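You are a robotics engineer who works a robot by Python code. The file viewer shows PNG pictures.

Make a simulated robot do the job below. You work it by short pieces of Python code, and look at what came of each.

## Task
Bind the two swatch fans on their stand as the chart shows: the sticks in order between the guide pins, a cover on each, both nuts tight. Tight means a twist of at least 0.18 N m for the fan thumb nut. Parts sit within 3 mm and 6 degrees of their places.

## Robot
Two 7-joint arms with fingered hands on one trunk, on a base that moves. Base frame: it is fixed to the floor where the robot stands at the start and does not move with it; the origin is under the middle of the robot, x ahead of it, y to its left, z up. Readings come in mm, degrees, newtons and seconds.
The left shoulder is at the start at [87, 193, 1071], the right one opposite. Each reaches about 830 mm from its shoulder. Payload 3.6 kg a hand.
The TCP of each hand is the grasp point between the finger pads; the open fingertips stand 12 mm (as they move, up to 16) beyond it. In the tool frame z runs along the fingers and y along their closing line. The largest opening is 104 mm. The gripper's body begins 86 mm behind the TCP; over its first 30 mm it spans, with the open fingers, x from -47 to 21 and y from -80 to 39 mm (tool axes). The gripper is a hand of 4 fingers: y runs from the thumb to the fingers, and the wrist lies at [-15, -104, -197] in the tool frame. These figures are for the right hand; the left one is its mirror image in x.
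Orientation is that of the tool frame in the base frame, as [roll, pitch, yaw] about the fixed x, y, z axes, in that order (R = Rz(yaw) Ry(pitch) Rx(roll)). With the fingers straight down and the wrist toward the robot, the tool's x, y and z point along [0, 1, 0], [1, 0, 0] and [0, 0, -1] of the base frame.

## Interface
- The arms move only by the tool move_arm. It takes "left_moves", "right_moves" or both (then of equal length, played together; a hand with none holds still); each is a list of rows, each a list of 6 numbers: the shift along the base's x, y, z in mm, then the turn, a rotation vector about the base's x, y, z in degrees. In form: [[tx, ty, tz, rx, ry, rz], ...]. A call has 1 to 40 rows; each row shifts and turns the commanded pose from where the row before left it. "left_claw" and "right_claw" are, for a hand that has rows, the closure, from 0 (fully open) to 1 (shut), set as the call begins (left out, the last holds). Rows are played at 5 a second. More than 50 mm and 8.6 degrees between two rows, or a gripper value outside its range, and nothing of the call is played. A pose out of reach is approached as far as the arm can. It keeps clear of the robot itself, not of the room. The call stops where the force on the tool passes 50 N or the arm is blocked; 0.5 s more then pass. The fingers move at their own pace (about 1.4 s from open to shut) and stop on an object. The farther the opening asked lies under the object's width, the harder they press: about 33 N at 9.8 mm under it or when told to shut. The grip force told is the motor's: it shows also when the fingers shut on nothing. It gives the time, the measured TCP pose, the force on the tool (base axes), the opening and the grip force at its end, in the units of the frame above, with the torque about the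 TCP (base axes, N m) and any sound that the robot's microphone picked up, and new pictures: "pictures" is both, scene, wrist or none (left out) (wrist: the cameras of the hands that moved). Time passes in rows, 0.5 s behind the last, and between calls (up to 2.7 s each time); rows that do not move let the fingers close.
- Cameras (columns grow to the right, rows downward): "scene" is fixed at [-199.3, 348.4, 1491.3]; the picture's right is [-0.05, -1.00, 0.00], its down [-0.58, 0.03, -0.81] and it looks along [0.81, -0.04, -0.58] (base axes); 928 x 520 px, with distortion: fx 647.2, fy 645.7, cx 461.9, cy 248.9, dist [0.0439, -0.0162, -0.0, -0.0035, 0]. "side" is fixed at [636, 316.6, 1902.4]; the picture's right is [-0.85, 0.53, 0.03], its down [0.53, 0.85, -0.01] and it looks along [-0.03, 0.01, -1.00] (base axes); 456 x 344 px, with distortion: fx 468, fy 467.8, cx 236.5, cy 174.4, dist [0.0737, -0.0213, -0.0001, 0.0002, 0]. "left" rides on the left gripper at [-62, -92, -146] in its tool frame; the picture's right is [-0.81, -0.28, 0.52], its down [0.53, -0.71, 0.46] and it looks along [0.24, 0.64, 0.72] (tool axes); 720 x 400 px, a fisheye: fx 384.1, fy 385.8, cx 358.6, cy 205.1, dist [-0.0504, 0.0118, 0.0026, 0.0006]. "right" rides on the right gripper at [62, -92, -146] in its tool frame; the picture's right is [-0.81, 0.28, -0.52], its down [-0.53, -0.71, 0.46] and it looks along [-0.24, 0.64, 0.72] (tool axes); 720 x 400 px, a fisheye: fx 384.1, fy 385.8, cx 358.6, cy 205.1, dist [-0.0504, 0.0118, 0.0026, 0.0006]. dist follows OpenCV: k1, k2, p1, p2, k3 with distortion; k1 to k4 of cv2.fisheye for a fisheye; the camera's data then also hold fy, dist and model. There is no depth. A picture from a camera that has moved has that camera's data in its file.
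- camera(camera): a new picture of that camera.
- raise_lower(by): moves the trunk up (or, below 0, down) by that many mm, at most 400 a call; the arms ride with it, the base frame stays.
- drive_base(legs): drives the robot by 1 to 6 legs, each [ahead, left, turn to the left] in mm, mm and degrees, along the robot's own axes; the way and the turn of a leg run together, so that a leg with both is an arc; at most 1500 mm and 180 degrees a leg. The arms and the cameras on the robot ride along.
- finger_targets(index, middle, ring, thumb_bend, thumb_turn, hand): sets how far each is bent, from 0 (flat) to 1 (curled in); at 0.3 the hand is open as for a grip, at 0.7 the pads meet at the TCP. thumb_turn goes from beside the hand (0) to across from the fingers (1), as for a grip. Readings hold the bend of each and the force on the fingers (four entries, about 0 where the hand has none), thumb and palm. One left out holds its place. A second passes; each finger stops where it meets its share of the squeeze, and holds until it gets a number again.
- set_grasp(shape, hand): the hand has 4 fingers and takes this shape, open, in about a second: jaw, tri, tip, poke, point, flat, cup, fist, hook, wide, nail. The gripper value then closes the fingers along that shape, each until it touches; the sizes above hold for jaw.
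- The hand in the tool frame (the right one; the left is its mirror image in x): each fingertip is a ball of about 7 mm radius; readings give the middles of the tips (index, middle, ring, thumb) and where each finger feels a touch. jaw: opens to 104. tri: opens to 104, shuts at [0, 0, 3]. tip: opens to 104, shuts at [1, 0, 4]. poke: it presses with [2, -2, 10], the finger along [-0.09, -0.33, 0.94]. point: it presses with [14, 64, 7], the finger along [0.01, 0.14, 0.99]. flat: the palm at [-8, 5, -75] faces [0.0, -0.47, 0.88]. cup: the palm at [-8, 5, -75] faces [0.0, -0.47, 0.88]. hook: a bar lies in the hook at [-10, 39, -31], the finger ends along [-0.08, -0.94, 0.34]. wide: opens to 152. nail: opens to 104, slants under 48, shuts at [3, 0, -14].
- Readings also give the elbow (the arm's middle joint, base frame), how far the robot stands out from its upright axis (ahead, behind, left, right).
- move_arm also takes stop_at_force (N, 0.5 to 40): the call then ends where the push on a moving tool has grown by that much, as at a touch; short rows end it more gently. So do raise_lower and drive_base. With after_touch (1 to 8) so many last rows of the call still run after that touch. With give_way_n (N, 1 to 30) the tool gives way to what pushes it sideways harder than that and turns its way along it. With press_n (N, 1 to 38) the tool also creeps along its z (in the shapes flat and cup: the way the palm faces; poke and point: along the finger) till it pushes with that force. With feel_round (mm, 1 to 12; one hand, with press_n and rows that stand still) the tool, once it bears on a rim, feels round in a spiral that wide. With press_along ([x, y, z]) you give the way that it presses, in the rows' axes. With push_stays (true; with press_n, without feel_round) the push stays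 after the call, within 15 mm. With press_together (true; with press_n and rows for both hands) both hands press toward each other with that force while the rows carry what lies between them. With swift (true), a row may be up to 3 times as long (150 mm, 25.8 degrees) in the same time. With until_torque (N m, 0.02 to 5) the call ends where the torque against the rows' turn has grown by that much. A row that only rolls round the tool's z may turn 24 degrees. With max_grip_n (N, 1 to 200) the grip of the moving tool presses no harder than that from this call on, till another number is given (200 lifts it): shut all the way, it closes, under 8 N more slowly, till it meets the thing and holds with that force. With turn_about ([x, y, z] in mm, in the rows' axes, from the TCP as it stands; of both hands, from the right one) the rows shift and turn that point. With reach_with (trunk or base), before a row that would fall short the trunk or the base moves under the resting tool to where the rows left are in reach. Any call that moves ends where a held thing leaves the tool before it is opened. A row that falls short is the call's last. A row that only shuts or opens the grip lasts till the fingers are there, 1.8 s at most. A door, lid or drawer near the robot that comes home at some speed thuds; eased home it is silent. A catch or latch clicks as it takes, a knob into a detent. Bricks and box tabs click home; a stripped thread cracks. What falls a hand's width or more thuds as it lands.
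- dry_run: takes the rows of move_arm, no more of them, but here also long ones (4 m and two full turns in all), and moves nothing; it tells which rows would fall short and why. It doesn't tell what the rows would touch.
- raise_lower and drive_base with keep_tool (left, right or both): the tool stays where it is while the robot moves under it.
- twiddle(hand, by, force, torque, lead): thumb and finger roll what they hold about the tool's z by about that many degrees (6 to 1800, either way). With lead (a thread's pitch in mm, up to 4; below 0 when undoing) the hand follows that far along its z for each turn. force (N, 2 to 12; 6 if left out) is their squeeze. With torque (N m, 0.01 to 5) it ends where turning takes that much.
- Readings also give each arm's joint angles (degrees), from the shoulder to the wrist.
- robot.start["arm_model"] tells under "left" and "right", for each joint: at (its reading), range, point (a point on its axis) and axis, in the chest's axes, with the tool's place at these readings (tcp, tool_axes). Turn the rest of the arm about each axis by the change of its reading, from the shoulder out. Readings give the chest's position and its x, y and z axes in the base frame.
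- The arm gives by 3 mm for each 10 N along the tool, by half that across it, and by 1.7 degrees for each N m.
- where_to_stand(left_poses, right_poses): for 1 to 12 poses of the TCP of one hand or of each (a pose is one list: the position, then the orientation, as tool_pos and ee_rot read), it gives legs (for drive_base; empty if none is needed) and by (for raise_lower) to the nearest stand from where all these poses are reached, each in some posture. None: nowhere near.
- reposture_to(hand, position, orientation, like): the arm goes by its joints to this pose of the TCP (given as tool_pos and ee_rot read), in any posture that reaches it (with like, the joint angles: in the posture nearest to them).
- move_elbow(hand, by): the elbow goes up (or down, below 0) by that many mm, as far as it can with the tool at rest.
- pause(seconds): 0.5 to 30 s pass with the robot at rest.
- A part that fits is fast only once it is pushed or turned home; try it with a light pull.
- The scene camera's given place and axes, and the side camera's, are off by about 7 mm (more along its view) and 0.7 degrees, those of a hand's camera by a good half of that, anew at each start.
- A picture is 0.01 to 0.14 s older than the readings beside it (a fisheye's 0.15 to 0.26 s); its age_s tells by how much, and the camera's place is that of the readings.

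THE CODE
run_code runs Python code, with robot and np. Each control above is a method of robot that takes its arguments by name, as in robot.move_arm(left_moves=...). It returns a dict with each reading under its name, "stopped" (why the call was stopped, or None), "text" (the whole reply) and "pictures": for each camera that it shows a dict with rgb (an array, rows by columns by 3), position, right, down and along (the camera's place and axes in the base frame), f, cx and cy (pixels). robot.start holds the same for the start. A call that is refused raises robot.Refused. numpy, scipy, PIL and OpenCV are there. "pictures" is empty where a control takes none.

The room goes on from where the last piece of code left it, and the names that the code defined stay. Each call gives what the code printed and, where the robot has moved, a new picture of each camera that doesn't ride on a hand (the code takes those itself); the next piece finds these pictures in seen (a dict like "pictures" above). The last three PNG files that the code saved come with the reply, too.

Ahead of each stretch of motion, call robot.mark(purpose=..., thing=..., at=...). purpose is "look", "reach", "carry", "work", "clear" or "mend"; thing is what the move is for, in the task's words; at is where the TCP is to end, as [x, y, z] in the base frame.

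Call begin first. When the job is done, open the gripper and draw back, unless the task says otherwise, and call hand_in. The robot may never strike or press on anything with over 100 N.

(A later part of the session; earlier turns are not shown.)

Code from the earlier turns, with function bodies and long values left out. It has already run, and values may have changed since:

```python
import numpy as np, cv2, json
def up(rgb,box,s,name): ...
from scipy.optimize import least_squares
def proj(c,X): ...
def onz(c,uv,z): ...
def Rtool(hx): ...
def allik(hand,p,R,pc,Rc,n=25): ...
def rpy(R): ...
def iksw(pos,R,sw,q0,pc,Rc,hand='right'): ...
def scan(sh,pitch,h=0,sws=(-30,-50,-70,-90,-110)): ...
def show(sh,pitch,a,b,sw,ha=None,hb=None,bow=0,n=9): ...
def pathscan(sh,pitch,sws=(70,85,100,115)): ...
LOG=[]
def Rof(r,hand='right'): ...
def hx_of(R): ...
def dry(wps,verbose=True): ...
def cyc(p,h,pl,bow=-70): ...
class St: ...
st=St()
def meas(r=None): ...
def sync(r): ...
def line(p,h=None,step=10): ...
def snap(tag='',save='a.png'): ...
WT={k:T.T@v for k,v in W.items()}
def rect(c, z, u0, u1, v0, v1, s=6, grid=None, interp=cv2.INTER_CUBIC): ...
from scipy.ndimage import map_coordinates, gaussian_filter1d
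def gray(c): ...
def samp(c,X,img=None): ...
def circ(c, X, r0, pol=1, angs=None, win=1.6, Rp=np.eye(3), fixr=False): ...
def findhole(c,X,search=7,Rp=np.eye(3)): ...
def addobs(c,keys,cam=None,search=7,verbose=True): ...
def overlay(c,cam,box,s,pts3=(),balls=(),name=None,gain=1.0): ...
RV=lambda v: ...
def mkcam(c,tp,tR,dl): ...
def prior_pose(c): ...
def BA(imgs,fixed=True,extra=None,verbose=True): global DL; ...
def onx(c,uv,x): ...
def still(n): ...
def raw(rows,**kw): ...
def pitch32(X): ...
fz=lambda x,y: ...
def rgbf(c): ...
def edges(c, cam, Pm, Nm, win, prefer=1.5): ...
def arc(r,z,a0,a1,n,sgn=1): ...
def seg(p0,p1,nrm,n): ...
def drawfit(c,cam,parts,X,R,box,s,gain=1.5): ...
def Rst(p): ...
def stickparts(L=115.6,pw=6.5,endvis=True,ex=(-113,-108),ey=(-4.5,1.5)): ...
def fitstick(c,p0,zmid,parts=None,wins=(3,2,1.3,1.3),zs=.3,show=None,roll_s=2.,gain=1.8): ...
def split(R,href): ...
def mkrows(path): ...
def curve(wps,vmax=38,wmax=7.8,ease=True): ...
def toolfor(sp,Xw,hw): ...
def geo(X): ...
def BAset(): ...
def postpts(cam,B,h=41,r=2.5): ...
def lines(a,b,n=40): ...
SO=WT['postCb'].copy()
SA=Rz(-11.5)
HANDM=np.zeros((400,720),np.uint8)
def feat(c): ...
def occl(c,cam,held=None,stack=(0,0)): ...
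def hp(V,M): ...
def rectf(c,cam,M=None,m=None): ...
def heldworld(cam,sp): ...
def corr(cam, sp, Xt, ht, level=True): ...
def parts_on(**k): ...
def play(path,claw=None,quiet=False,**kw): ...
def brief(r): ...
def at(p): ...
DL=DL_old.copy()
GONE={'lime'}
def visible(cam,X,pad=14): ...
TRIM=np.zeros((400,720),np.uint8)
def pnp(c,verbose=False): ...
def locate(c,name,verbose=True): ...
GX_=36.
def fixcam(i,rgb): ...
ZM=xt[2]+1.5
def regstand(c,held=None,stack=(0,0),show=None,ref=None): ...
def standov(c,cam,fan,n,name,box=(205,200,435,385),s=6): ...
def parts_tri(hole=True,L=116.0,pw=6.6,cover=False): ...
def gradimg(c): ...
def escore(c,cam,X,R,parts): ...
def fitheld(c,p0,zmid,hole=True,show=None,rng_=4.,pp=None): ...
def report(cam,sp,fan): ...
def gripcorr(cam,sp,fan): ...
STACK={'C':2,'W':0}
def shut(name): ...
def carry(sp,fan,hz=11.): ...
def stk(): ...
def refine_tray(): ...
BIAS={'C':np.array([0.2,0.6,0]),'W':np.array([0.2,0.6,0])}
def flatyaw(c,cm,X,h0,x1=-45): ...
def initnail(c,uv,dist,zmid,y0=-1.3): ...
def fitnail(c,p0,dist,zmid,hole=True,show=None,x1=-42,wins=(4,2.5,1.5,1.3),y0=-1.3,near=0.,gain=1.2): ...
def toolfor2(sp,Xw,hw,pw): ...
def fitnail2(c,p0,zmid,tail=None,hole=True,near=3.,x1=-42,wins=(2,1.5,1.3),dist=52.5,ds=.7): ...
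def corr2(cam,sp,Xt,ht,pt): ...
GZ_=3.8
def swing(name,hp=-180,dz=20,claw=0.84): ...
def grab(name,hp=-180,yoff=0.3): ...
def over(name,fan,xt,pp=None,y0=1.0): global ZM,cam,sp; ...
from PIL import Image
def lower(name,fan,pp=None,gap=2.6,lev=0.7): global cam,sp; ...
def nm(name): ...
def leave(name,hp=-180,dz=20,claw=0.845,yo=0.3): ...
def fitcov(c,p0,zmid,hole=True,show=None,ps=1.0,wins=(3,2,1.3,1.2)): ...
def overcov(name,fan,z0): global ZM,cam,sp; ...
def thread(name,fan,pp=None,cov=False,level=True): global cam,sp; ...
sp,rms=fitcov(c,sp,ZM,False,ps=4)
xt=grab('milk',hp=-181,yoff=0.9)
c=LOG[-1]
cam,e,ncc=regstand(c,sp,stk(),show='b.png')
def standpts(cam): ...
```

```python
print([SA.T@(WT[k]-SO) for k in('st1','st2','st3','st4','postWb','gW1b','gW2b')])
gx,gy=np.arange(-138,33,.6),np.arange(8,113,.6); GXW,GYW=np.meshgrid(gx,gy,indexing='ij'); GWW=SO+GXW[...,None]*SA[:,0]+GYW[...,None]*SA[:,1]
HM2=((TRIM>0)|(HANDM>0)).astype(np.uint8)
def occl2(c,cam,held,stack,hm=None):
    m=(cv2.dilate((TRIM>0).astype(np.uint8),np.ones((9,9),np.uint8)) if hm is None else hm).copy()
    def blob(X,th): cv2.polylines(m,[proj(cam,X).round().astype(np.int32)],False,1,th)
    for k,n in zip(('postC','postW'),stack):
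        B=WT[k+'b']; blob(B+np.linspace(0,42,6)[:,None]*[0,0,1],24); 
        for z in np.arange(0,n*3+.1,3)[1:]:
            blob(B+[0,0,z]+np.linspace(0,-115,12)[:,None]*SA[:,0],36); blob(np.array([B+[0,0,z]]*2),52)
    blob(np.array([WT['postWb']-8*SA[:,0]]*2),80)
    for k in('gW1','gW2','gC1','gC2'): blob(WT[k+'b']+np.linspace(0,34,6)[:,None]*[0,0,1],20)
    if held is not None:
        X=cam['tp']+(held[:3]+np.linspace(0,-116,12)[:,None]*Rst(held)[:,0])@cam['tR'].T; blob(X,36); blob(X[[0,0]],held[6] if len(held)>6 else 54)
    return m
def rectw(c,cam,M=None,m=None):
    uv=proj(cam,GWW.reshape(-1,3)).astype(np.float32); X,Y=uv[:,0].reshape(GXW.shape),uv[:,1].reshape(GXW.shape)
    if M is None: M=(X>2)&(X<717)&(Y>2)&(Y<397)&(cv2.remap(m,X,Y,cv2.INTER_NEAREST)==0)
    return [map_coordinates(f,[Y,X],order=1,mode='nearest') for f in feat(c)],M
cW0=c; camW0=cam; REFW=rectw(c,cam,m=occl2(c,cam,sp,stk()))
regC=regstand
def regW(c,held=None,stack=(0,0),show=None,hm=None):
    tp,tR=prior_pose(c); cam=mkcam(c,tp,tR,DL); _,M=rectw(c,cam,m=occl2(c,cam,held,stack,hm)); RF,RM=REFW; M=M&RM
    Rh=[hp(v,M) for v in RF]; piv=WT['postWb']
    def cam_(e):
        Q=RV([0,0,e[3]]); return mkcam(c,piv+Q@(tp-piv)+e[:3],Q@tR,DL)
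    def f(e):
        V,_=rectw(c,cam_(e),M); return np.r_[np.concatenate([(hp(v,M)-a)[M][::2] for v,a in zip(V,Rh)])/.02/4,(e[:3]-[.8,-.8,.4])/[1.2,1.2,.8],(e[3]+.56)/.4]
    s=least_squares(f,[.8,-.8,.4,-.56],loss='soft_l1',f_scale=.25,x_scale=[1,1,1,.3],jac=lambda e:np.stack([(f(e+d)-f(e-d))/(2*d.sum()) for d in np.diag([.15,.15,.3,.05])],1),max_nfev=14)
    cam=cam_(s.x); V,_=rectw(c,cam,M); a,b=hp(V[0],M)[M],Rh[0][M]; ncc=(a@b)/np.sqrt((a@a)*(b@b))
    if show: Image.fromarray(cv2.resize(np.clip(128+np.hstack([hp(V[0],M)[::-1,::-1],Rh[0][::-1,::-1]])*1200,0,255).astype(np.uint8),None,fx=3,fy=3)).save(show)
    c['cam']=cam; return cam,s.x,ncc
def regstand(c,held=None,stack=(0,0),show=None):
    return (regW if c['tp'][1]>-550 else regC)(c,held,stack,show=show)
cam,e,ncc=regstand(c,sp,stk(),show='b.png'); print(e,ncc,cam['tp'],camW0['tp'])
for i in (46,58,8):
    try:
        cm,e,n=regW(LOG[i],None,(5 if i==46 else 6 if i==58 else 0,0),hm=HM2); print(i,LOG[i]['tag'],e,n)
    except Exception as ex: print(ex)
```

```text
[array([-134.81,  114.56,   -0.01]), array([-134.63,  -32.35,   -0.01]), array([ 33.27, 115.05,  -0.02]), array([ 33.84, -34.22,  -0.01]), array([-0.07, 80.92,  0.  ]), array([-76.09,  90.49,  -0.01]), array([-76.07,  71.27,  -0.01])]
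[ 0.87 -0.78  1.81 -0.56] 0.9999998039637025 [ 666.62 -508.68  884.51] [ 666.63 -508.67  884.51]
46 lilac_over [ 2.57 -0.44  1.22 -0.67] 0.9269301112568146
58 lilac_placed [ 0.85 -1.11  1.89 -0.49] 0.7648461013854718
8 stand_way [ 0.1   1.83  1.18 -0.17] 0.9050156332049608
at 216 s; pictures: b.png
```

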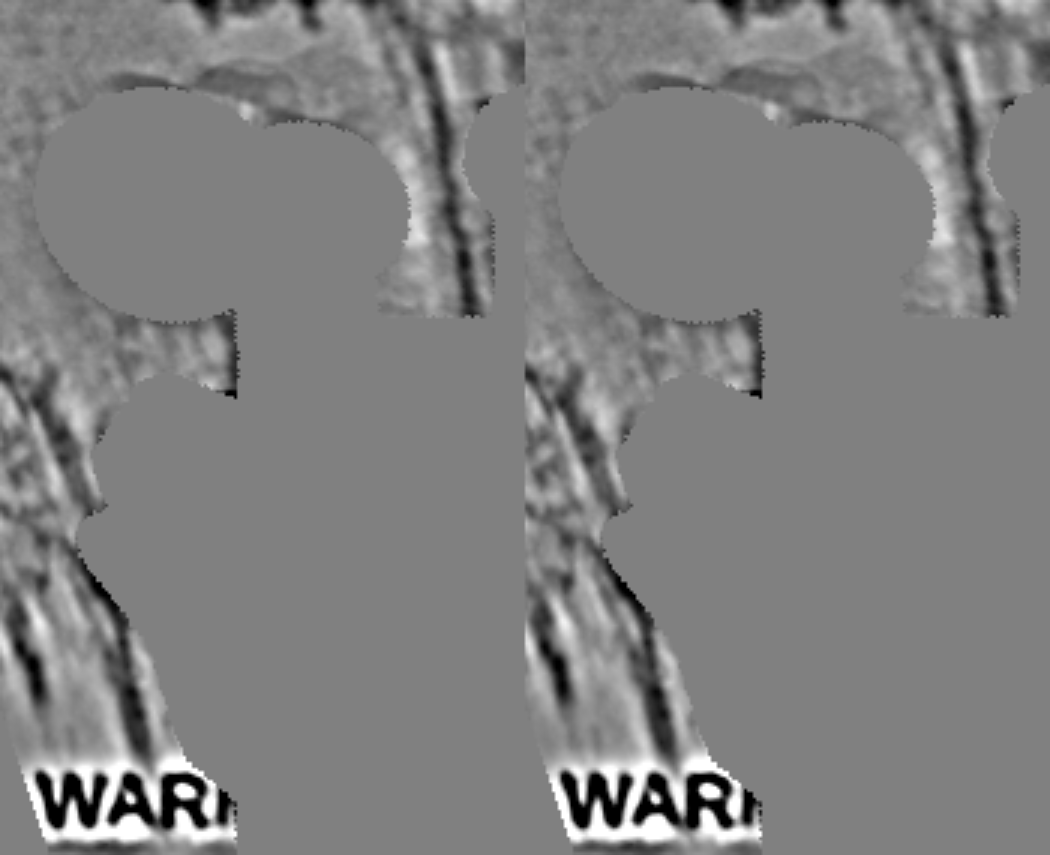

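```python
report(cam,sp,'W'); thread('milk','W')
```

```text
hole-tip (stand axes) [0.62 0.92 9.12] heading -11.49 pitch -1.36 at pins [ 0.65  0.94 19.18]
step [ -0.68  -0.73 -11.77] -0.11
t 217.7 tcp [ 663.9 -509.3  871.8] hx -10.4 | cmd [ 664.2 -509.   873.2] -10.5 | F [-0.7  0.2  0. ] M [ 0.03 -0.01  0.  ] w 4.9 g 5.0 ff [3.1, 3.1, 0.0, 0.0, 6.3] touch [[8.7, 5.3, 4.2], [-8.2, 5.5, 4.3], None, [0.3, -6.7, 3.2]]
change in hand [-0.09 -0.09 -0.29  0.47 -0.03 -0.33] 0.2
reg [ 2.37 -0.58  2.3  -0.67] 0.96
hole-tip (stand axes) [ 0.9   0.04 -0.16] heading -11.54 pitch 0.52 at pins [0.91 0.13 7.4 ]
at 218 s; pictures: scene, side, a.png
```

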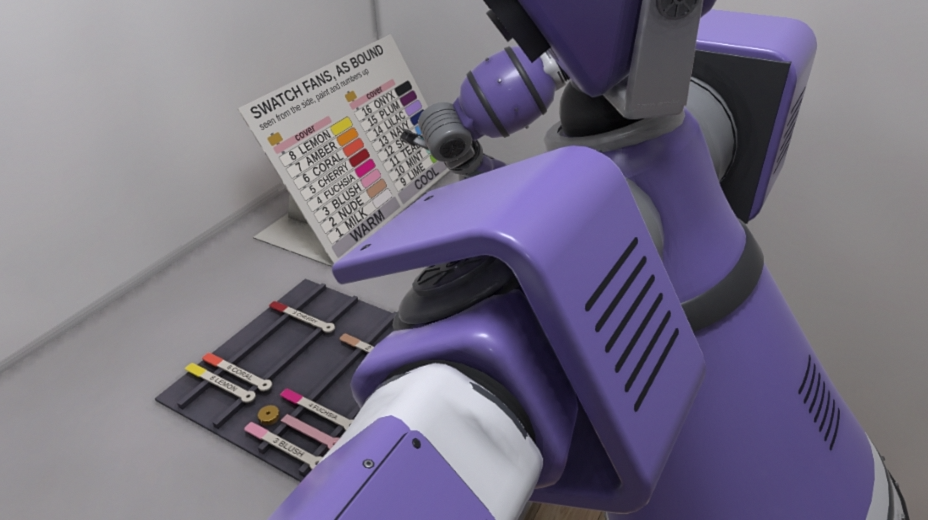

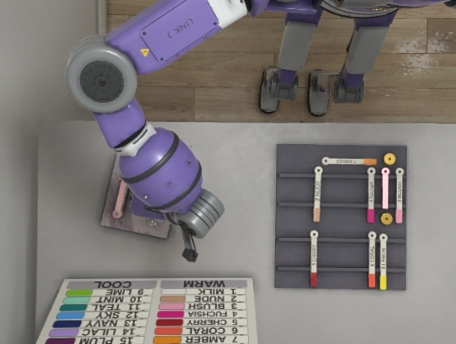

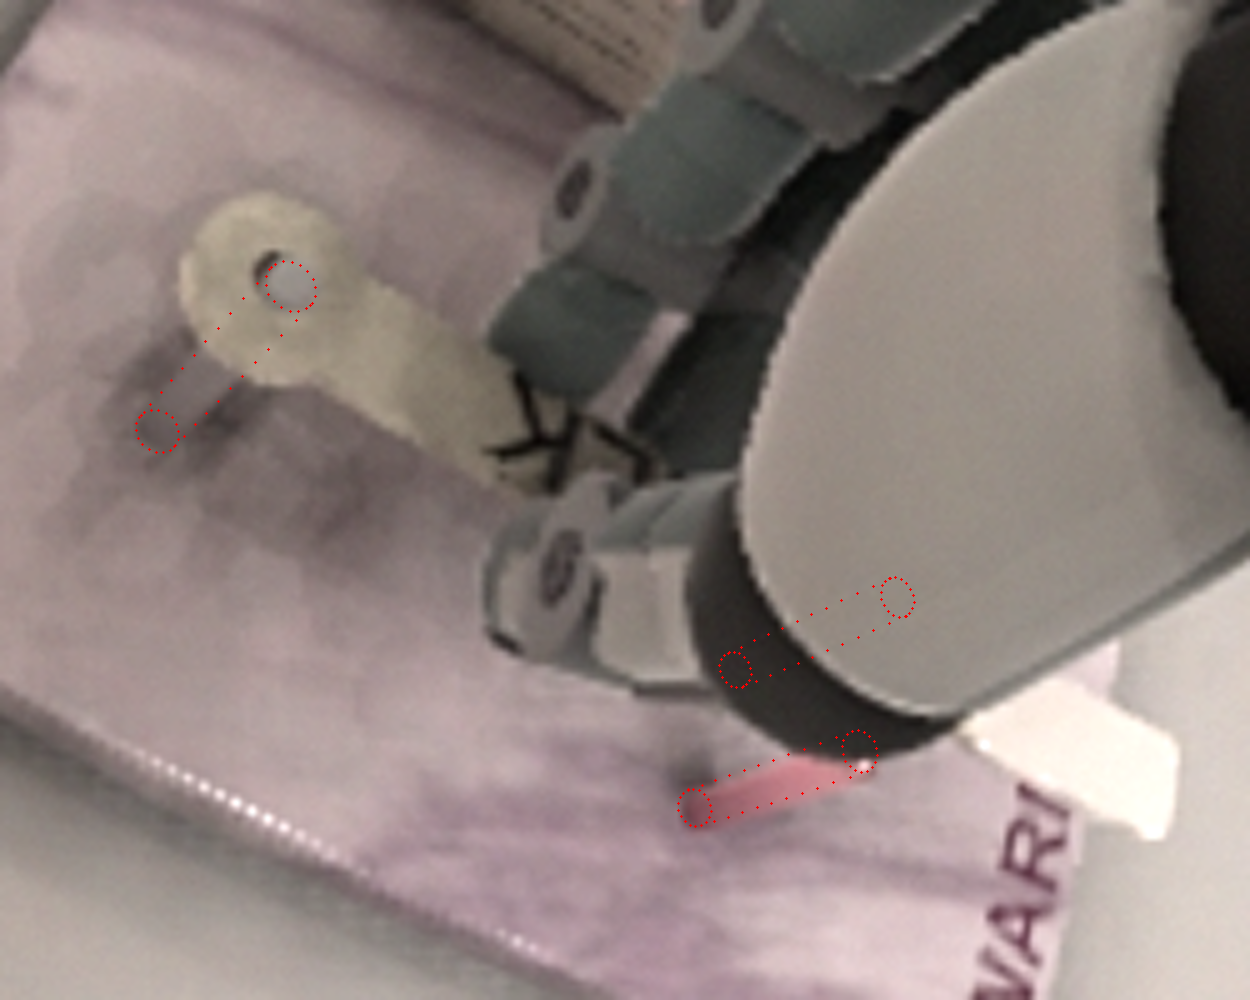

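```python
def lower(name,fan,pp=None,gap=2.4,lev=0.7,cov=False,zmin=845.8):
    global sp,cam
    X,hw,pw=heldworld(cam,sp); Rw=cam['tR']@Rst(sp); gm=(WT['g'+fan+'1t']+WT['g'+fan+'2t'])/2
    ey=(SA.T@(X-76*Rw[:,0]-gm)-BIAS[fan])[1]; ex=(SA.T@(X-WT['post'+fan+'t'])-BIAS[fan])[0]
    d=SA@np.array([-ex*.85,-ey*sp[0]/76,0]); assert abs(ey)<4
    zb=(cam['tp']+cam['tR']@[0,0,ZM+1.5])[2]; drop=min(zb-(830.2+3*STACK[fan]+gap),cam['tp'][2]-zmin)
    h,t0=split(st.R,st.h); t=t0; p=st.p+d
    if abs(pw)>2 and not cov:
        ax=np.array([-np.sin(np.radians(hw)),np.cos(np.radians(hw)),0]); h,t=split(RV(ax*pw*lev)@st.R,st.h)
    zs=[1.2]+list(np.linspace(0,drop,int(np.ceil(drop/4.9))+1)[1:]); fs=np.minimum(1,np.arange(1,len(zs)+1)/3)
    r=play([(p-[0,0,z],h,t0+(t-t0)*f) for z,f in zip(zs,fs)],stop_at_force=3)
    c=snap(name+'_low',None); sp,rms=fitcov(c,sp,ZM,False,ps=3) if cov else fitheld(c,sp,ZM,False,pp=pp); STACK[fan]+=1
    cam,e,ncc=regstand(c,sp,stk()); print('reg',e,round(ncc,2)); report(cam,sp,fan); X,hw,pw=heldworld(cam,sp)
    zb=(cam['tp']+cam['tR']@[0,0,ZM+1.5])[2]; left=zb-(830.2+3*(STACK[fan]-1)); print('drop %.1f, left over the stack %.1f'%(drop,left))
    standov(c,cam,fan,0,'b.png',box=(235,185,485,385),s=5)
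    Rw=cam['tR']@Rst(sp); ey=(SA.T@(X-76*Rw[:,0]-gm)-BIAS[fan])[1]
    assert left<(10.5 if STACK[fan]==1 else 7.5 if STACK[fan]==2 else 5.) and abs(pw)<4.5 and abs(ey)<2.5 and X[2]<859,'not down'
BIAS['W']=np.array([0.1,0.2,0])
lower('milk','W')
```

```text
t 220.0 tcp [ 663.9 -510.1  844.6] hx -10.4 | cmd [ 663.6 -508.8  846. ] -10.5 | F [0.4 0.  0.7] M [0.06 0.02 0.01] w 4.7 g 4.6 ff [3.3, 3.6, 0.0, 0.1, 6.7] touch [[7.5, 4.7, 4.5], [-9.1, 5.3, 4.5], None, [-0.1, -7.3, 3.3]]
   ["stopped in row 7 (right hand): the force on the tool changed by as much as was asked; the commanded pose now lies on the row's line, as far along as the tool got"]
reg [ 1.35 -0.63  0.6  -0.73] 0.9
hole-tip (stand axes) [  0.57  -0.01 -28.76] heading -11.39 pitch 1.04 at pins [  0.59  -0.13 -21.88]
drop 28.3, left over the stack 8.3
at 220 s; pictures: scene, side, b.png
```

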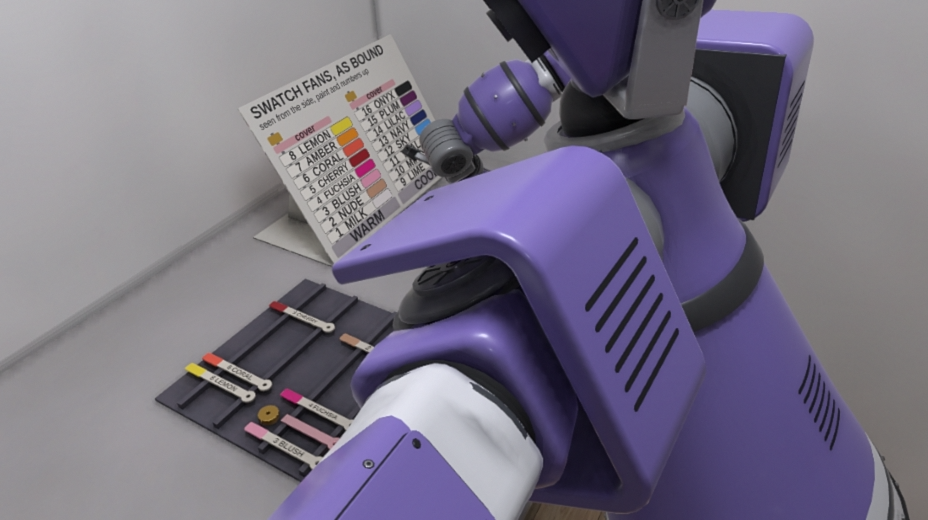

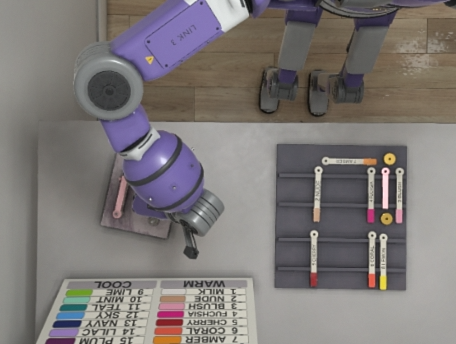

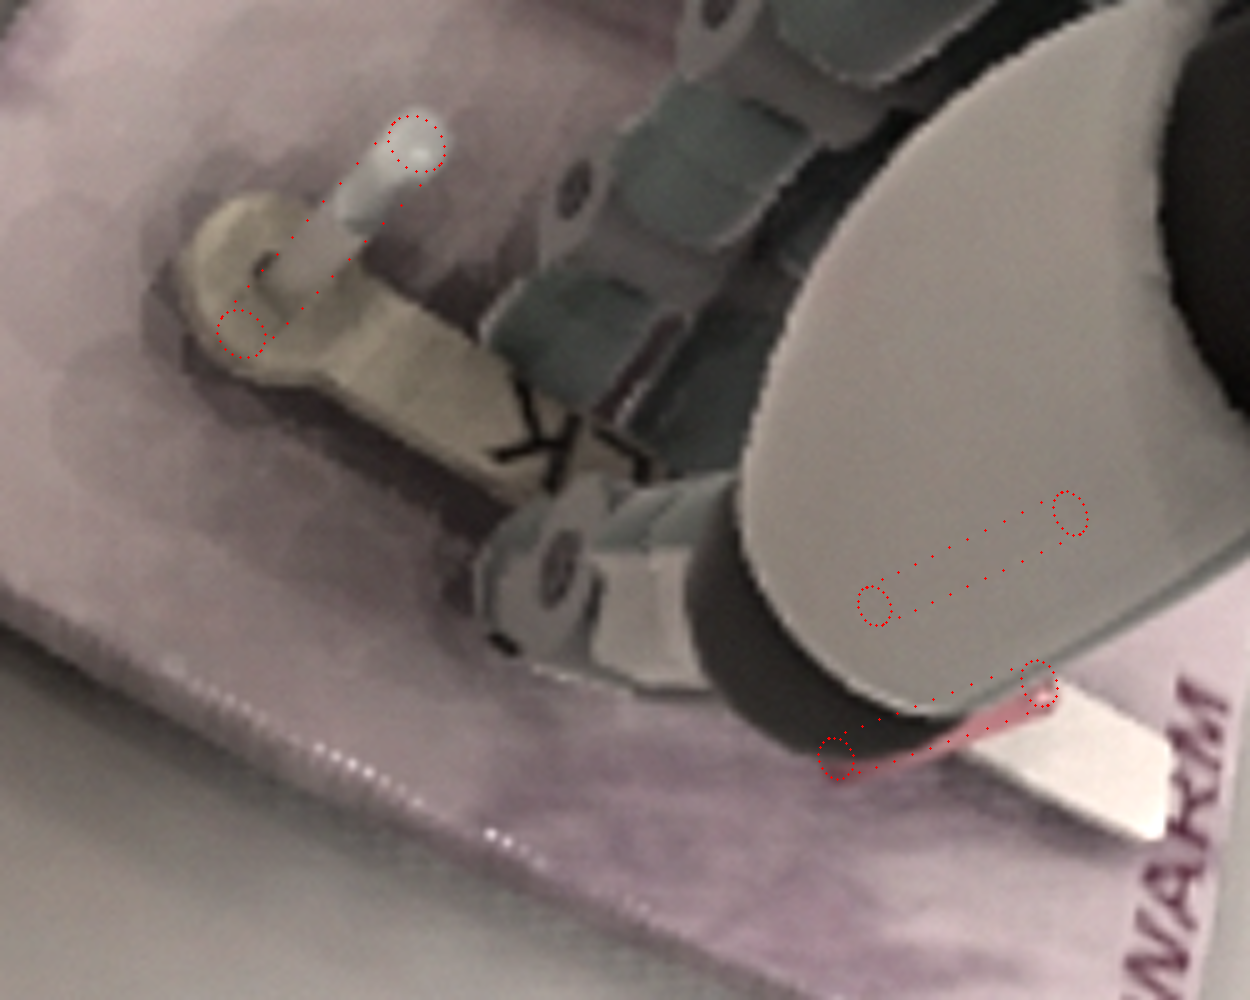

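```python
cc=[c for c in LOG if c['tag']=='milk_shut'][-1]; print('nude yaw',flatyaw(cc,cc['cam'],WT['nude'],-182,-26))
r=leave('nude',hp=-182); assert not r['stopped']
c=snap('nude_look','a.png'); GONE.add('nude'); cam,X,xt=locate(c,'nude'); GONE.discard('nude'); WT['nude']=X; print(flatyaw(c,cam,X,-182,-30))
```

```text
nude yaw -182.8000000000003
t 226.8 tcp [ 620.  -149.   859.6] hx 178.1 | cmd [ 618.6 -147.9  862.6] -182.0 | F [ 0.1  0.2 -0.4] M [-0.   -0.04 -0.01] w 14.9 g 0.1 ff [0.1, 0.0, 0.0, 0.0, 0.0] touch None
pnp ['fuchsia', 'covA', 'cherry', 'amber'] [-0.65 -0.32  0.46  0.02  0.03 -0.26] rms px 0.13
nude hole [ 582.29 -146.71  837.8 ] in tool [37.25  0.39 22.65] tool [ 619.46 -148.47  860.52]
-182.10000000000034
at 227 s; pictures: scene, side, a.png
```

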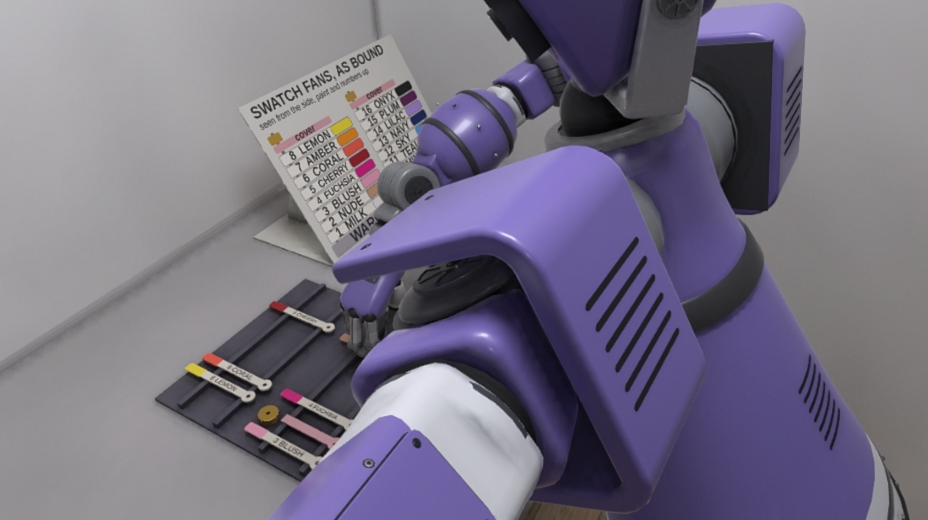

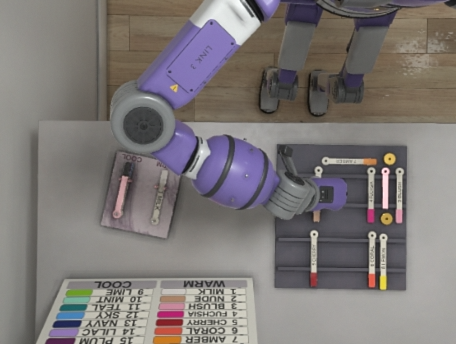

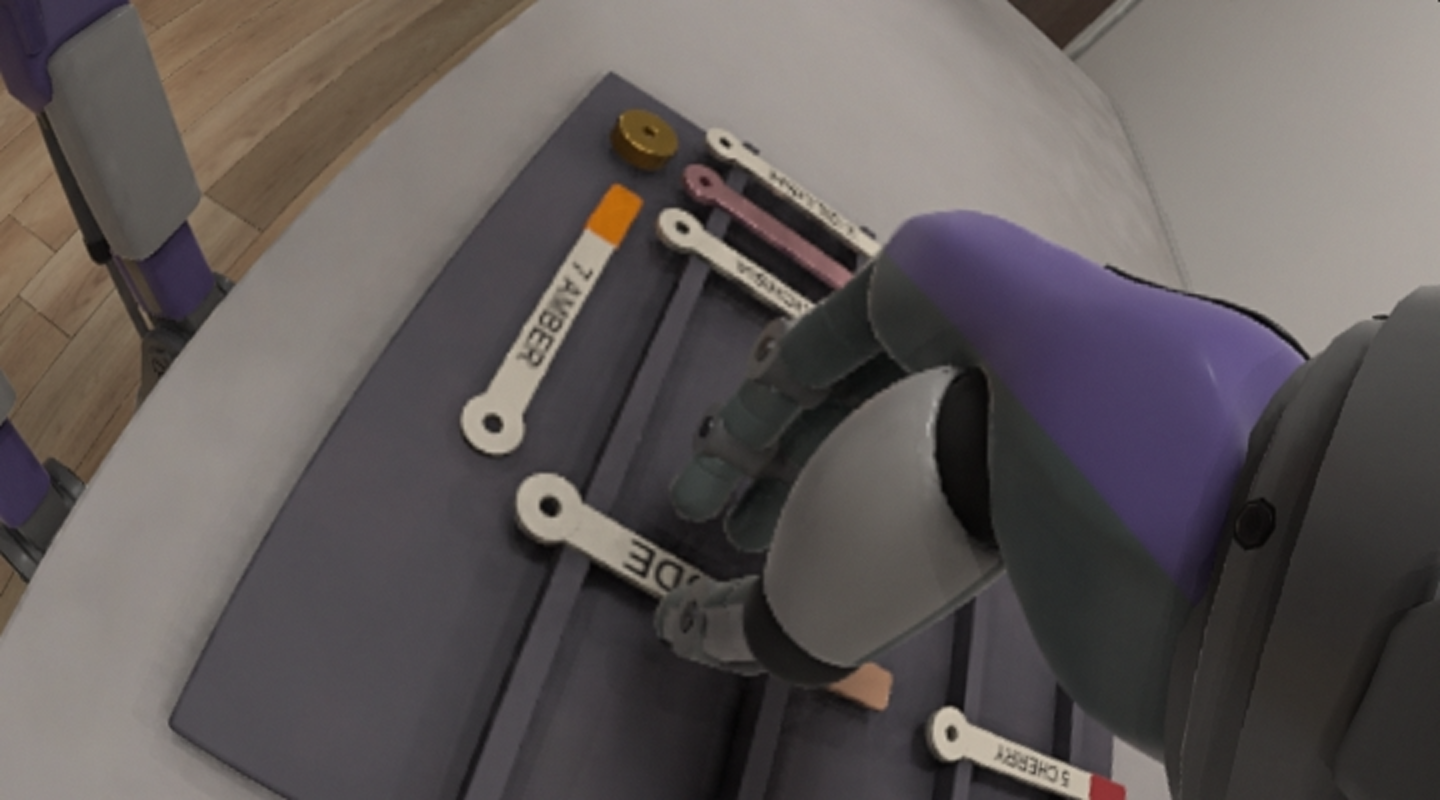

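```python
def grab(name,hp=-180,yoff=0.3,skip=()):
    c=snap(name+'_pre',None); cam,X,xt=locate(c,name); WT[name]=X
    p=st.p+cam['tR']@(xt-[GX_,yoff+.1,GZ_]); p[2]=.25*p[2]+.75*841.7; dz=st.p[2]-p[2]; assert np.linalg.norm((p-st.p)[:2])<7 and 10<dz<30,(p-st.p)
    play([(p+[0,0,dz*f],hp) for f in(.62,.27,.06,0)],quiet=True); GONE.add(name); GONE.update(skip)
    c=snap(name+'_down',None); cam,X,xt=locate(c,name); print('open: hole in tool',xt,'read z',meas()[0][2].round(1),'cmd',st.p[2].round(1))
    if not 3.0<xt[2]<4.75:
        play([(st.p+[0,0,3.9-xt[2]],hp)],quiet=True); c=snap(name+'_down2',None); cam,X,xt=locate(c,name,False); print('trimmed: hole in tool',xt)
    assert 2.9<xt[2]<4.9 and abs(xt[1]-yoff)<2.,'off'
    z0=xt[2]; xt=shut(name); return xt
xt=grab('nude',hp=-182)
over('nude','W',xt); thread('nude','W')
```

```text
pnp ['nude', 'fuchsia', 'covA', 'cherry', 'amber'] [-0.65 -0.32  0.46  0.02  0.02 -0.26] rms px 0.13
nude hole [ 582.28 -146.72  837.8 ] in tool [37.25  0.37 22.65] tool [ 619.46 -148.47  860.52]
pnp ['fuchsia', 'covA', 'cherry', 'amber'] [-0.26 -0.51  1.37  0.01  0.02 -0.14] rms px 0.17
nude hole [ 582.39 -146.69  837.8 ] in tool [35.62  0.84  2.53] tool [ 617.94 -149.1   840.37]
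open: hole in tool [35.62  0.84  2.53] read z 838.6 cmd 842.2
trimmed: hole in tool [35.45  1.2   1.97]
Traceback (most recent call last):
  File "code108", line 10, in <module>
    xt=grab('nude',hp=-182)
  File "code108", line 8, in grab
    assert 2.9<xt[2]<4.9 and abs(xt[1]-yoff)<2.,'off'
           ^^^^^^^^^^^^^^^^^^^^^^^^^^^^^^^^^^^^
AssertionError: off
at 228 s; pictures: scene, side
```

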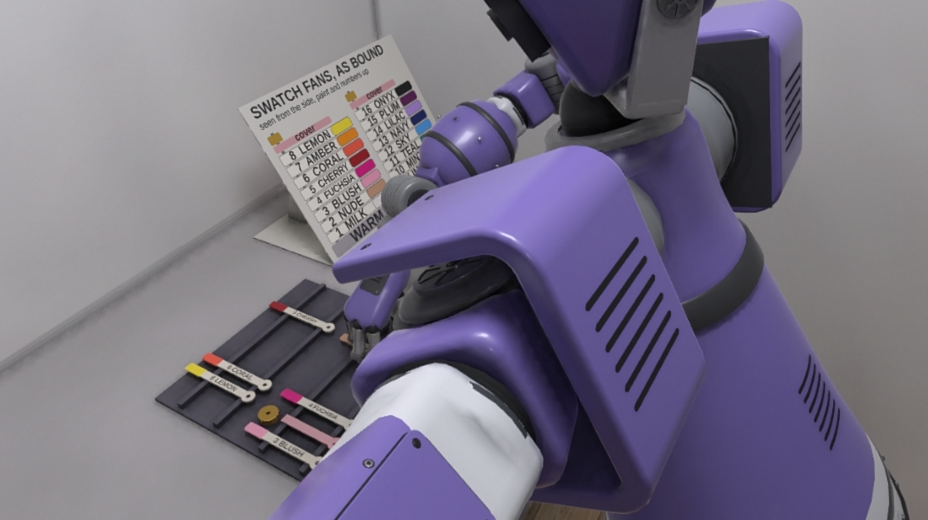

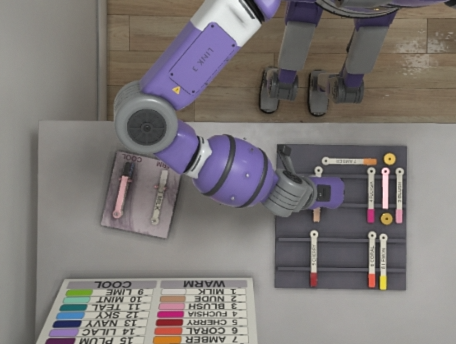

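```python
brief(st.r)
for cc in LOG[-3:]:
    cam,X,xt_=locate(cc,'nude',True); print(cc['tag'],'read',cc['tp'],'prior',prior_pose(cc)[0],'cmd',cc['cmd'][0])
c=snap('nude_down3',None); cam,X,xt=locate(c,'nude'); print(prior_pose(c)[0])
```

```text
t 228.3 tcp [ 618.2 -149.3  841. ] hx 177.7 | cmd [ 617.3 -147.9  843.6] -182.0 | F [-0.1  1.1 -0.1] M [-0.02  0.01  0.01] w 14.9 g 0.1 ff [0.0, 0.0, 0.0, 0.0, 0.1] touch None
pnp ['fuchsia', 'covA', 'cherry', 'amber'] [-0.64 -0.33  0.46  0.02  0.03 -0.26] rms px 0.14
nude hole [ 582.29 -146.73  837.8 ] in tool [37.25  0.37 22.65] tool [ 619.47 -148.48  860.52]
nude_pre read [ 620.05 -148.99  859.6 ] prior [ 620.11 -148.15  860.06] cmd [ 618.57 -147.86  862.6 ]
pnp ['fuchsia', 'covA', 'cherry', 'amber'] [-0.26 -0.51  1.37  0.01  0.02 -0.14] rms px 0.17
nude hole [ 582.39 -146.69  837.8 ] in tool [35.62  0.84  2.53] tool [ 617.94 -149.1   840.37]
nude_down read [ 617.85 -149.09  838.6 ] prior [ 618.2  -148.59  838.99] cmd [ 617.35 -147.88  842.21]
pnp ['fuchsia', 'covA', 'cherry', 'amber'] [-0.57 -0.1  -1.31 -0.09  0.04 -0.21] rms px 0.18
nude hole [ 582.38 -146.53  837.8 ] in tool [35.45  1.2   1.97] tool [ 617.73 -149.3   839.8 ]
nude_down2 read [ 618.24 -149.32  841.  ] prior [ 618.31 -149.2   841.11] cmd [ 617.35 -147.88  843.58]
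pnp ['fuchsia', 'covA', 'cherry', 'amber'] [-0.59 -0.15 -1.27 -0.09  0.05 -0.19] rms px 0.19
nude hole [ 582.37 -146.57  837.8 ] in tool [35.44  1.22  2.02] tool [ 617.72 -149.35  839.85]
[ 618.31 -149.2   841.11]
at 228 s; pictures: none, as the robot has not moved
```

```python
def zlen(c,name,L=116.0,h0=None,Xh=None):
    # height of the tool over the stick's top from the stick's apparent length (stick flat on the rails)
    cam=c['cam']; X=Xh if Xh is not None else findhole(cam,WT[name],6)[0]; h0=np.degrees(np.arctan2(cam['tR'][1,0],cam['tR'][0,0])) if h0 is None else h0
    tl=parts_tri()[1]
    best=max((escore(c,cam,X+dl*Rtool(h)[:,0],Rtool(h),tl),h,dl) for h in np.arange(h0-4,h0+4,.3) for dl in np.arange(-2,2.1,.4))
    _,h,dl=best; Pm,Nn,Tt=seg([-116,-4,0],[-116,4,0],[-1,0,0],12); R=Rtool(h)
    q,n,g=edges(c,cam,X+dl*R[:,0]+Pm@R.T,(Nn@R.T,Tt@R.T),1.5); Q=np.array([onz(cam,u,837.8) for u in q]); Lm=-np.median((Q-X)@R[:,0])
    return Lm,h,np.median(g)
for cc in LOG:
    n_=cc['tag'].split('_')[0]
    if cc['tag'].endswith(('_down','_down2','_down3')) and 'cam' in cc and n_ not in('lime','covB'):
        try:
            X0=WT[n_] if n_ not in('lilac',) else np.array([727.7,-123.5,837.8]); X=findhole(cc['cam'],X0,9)[0]
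            Lm,h,g=zlen(cc,n_,Xh=X); xt_=cc['cam']['tR'].T@(X-cc['cam']['tp']); print(cc['tag'],len(cc.get('obs',[])),'L %.2f h %.1f g %d'%(Lm,h,g),'z %.2f'%xt_[2],'z by L=116: %.2f'%((xt_[2]+146)*116/Lm-146),'read %.2f'%(cc['tp'][2]-837.8))
        except Exception as ex: print(cc['tag'],ex)
```

```text
mint_down 9 L 115.60 h -179.8 g 30 z 1.81 z by L=116: 2.32 read 2.10
mint_down2 8 L 115.60 h -159.0 g 30 z 4.15 z by L=116: 4.67 read 4.60
teal_down 6 L 115.56 h -180.1 g 14 z 4.53 z by L=116: 5.10 read 4.90
sky_down 7 L 114.80 h -179.8 g 12 z 4.91 z by L=116: 6.49 read 3.40
navy_down 5 L 115.04 h -180.2 g 38 z 5.47 z by L=116: 6.73 read 4.30
lilac_down 7 L 115.08 h -180.1 g 9 z 5.36 z by L=116: 6.57 read 4.80
plum_down 5 L 115.20 h -178.4 g 28 z 3.62 z by L=116: 4.66 read 3.10
onyx_down 6 L 115.00 h 179.6 g 16 z 4.11 z by L=116: 5.41 read 2.20
milk_down 2 L 115.68 h 178.0 g 43 z 5.10 z by L=116: 5.52 read 5.00
milk_down2 3 L 116.00 h 178.1 g 46 z 4.57 z by L=116: 4.57 read 5.20
nude_down 4 L 115.68 h 178.3 g 30 z 2.53 z by L=116: 2.94 read 0.80
nude_down2 4 L 115.92 h 178.2 g 33 z 1.97 z by L=116: 2.08 read 3.20
nude_down3 4 L 115.96 h 178.3 g 33 z 2.02 z by L=116: 2.07 read 3.20
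at 228 s; pictures: none, as the robot has not moved
```

```python
play([(st.p+[0,0.5,1.9],-182)])
c=snap('nude_down4',None); cam,X,xt=locate(c,'nude'); Lm,h_,g=zlen(c,'nude',Xh=X); zl=(xt[2]+146)*115.5/Lm-146; print(zl,meas()[0][2]-837.8)
if 3.0<(xt[2]+zl)/2<4.75: xt=shut('nude')
```

```text
t 228.7 tcp [ 619.5 -149.5  843.4] hx 177.6 | cmd [ 617.3 -147.4  845.5] -182.0 | F [-0.8 -0.2 -0.3] M [ 0.    0.   -0.02] w 14.9 g 0.2 ff [0.1, 0.1, 0.1, 0.0, 0.0] touch None
pnp ['fuchsia', 'covA', 'cherry', 'amber'] [-1.71 -0.65 -3.02 -0.03  0.07 -0.11] rms px 0.13
nude hole [ 582.44 -146.69  837.8 ] in tool [35.53  1.13  2.87] tool [ 617.89 -149.36  840.69]
2.4425760874089235 5.600000000000023
at 229 s; pictures: scene, side
```

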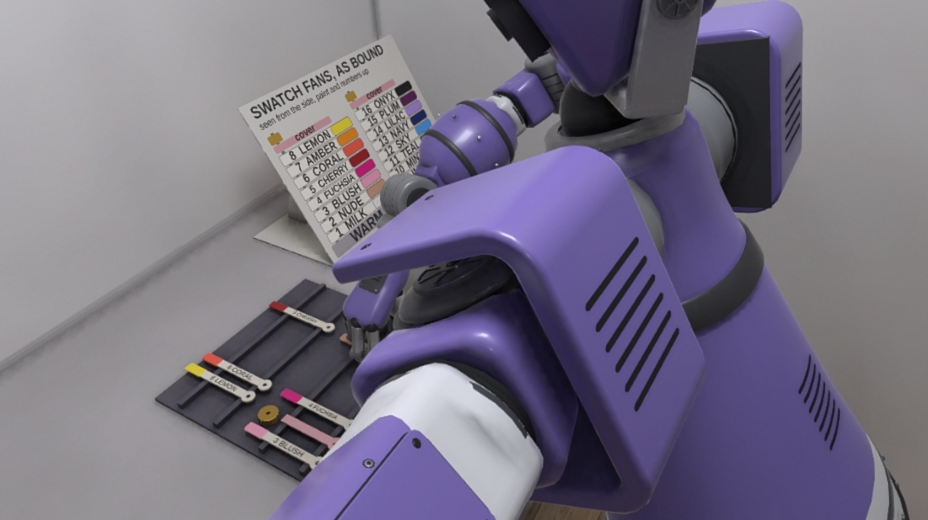

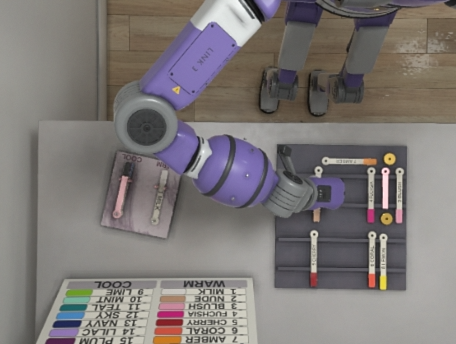

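```python
st.r=robot.pause(seconds=0.5); brief(st.r)
c=snap('nude_down5',None); cam,X,xt=locate(c,'nude'); Lm,h_,g=zlen(c,'nude',Xh=X); zl=(xt[2]+146)*115.5/Lm-146; print(zl,meas()[0][2]-837.8)
```

```text
t 229.2 tcp [ 619.3 -149.3  843.2] hx 177.6 | cmd [ 617.3 -147.4  845.5] -182.0 | F [ 1.1  0.6 -0.1] M [-0.01 -0.03  0.02] w 14.9 g 0.0 ff [0.0, 0.1, 0.0, 0.0, 0.0] touch None
pnp ['cherry', 'amber'] [-0.74 -0.3  -0.78  0.    0.05 -0.19] rms px 0.08
nude hole [ 582.46 -146.65  837.8 ] in tool [36.32  0.64  4.91] tool [ 618.71 -148.91  842.73]
4.20330471269142 5.400000000000091
at 229 s; pictures: scene, side
```

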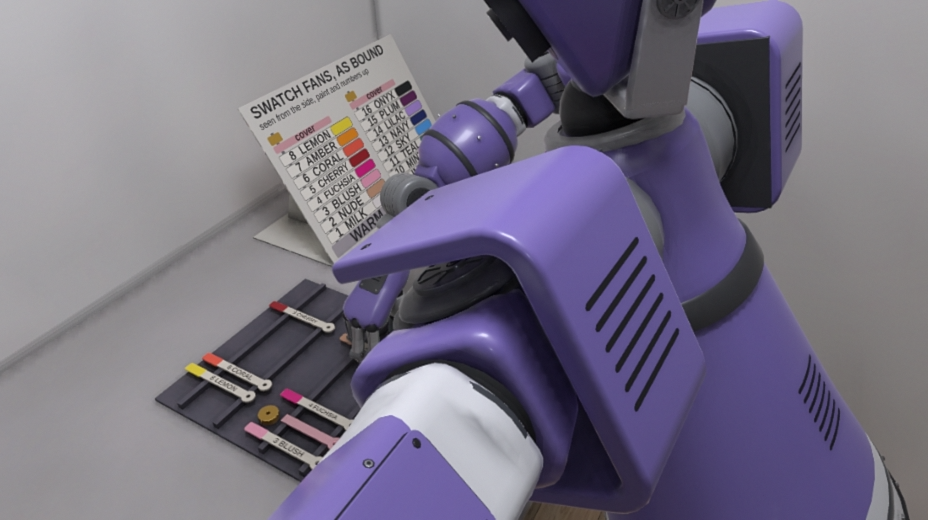

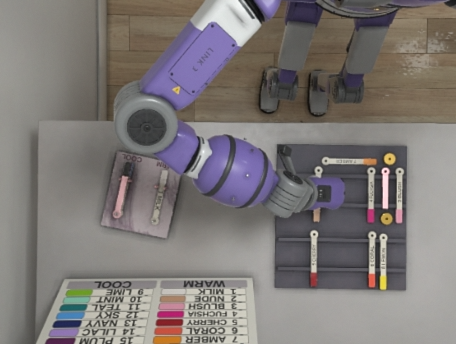

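```python
st.p[2]-=2.3
_play=play
def play(path,claw=None,quiet=False,settle=1,**kw):
    if 'stop_at_force' in kw: settle=0
    return _play(list(path)+[path[-1]]*settle,claw=claw,quiet=quiet,**kw)
GZ_=3.35
play([(st.p+[0,0,-1.2],-182)],settle=0)
xt=shut('nude')
over('nude','W',xt)
```

```text
t 229.5 tcp [ 619.2 -149.4  843.2] hx 177.6 | cmd [ 617.3 -147.4  842. ] -182.0 | F [ 0.1 -1.1 -0.3] M [ 0.   -0.02 -0.01] w 14.9 g 0.0 ff [0.1, 0.0, 0.1, 0.0, 0.1] touch None
t 230.8 tcp [ 619.6 -148.7  842.3] hx 177.6 | cmd [ 617.3 -147.4  842. ] -182.0 | F [-0.7 -0.1  1.3] M [0.02 0.01 0.  ] w 8.8 g 4.8 ff [2.5, 2.4, 0.0, 0.0, 5.0] touch [[8.0, 5.6, 4.2], [-8.5, 5.7, 4.3], None, [0.1, -6.2, 2.4]]
shut: hole in tool [36.06  1.08  4.12]
on rails [36.03  1.09  3.97  0.3   1.13  0.79] 0.47
t 236.2 tcp [ 663.9 -498.9  899.7] hx -12.9 | cmd [ 663.9 -498.9  899.7] -12.9 | F [ 0.2 -0.3 -0.3] M [0.01 0.03 0.02] w 0.1 g 5.2 ff [0.0, 0.0, 0.0, 0.0, 0.0] touch None
   ['stopped in row 25 (right hand): the held thing left the tool; the commanded pose is now the measured one']
Traceback (most recent call last):
  File "code113", line 9, in <module>
    over('nude','W',xt)
    ~~~~^^^^^^^^^^^^^^^
  File "code80", line 8, in over
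    r=carry(sp,fan,10); assert not r['stopped']
                               ^^^^^^^^^^^^^^^^
AssertionError
at 236 s; pictures: scene, side
```

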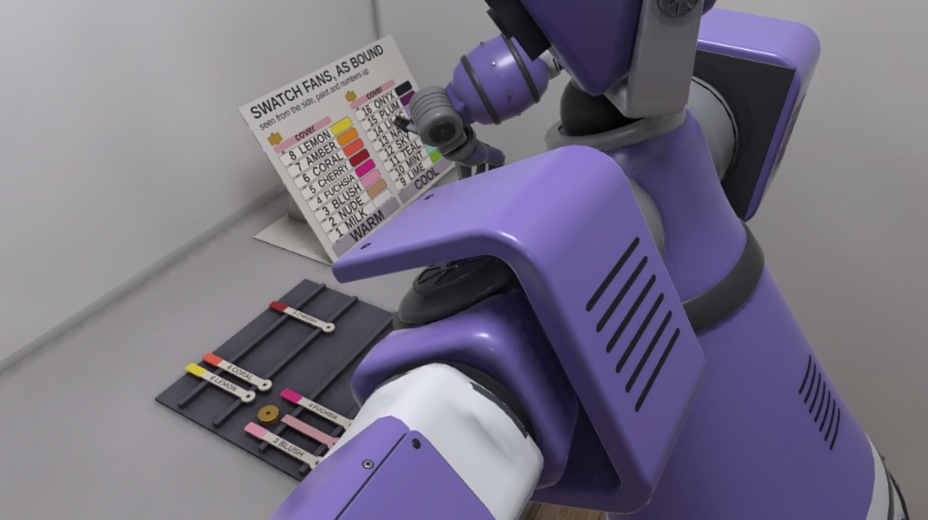

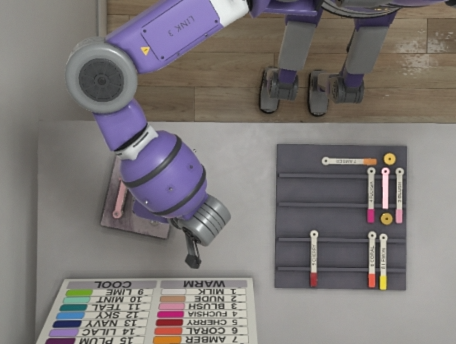

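```python
st.r=robot.pause(seconds=0.5); brief(st.r)
c=snap('nude_lost','a.png')
up(robot.camera(camera='side')['pictures']['side']['rgb'],(70,120,270,290),6,'b.png')
```

```text
t 236.7 tcp [ 664.3 -499.1  899.3] hx -12.9 | cmd [ 663.9 -498.9  899.7] -12.9 | F [ 0.5 -0.2 -0.1] M [ 0.03 -0.01 -0.02] w 0.1 g 4.4 ff [0.1, 0.0, 0.0, 0.0, 0.1] touch None
at 237 s; pictures: scene, side, a.png, b.png
```

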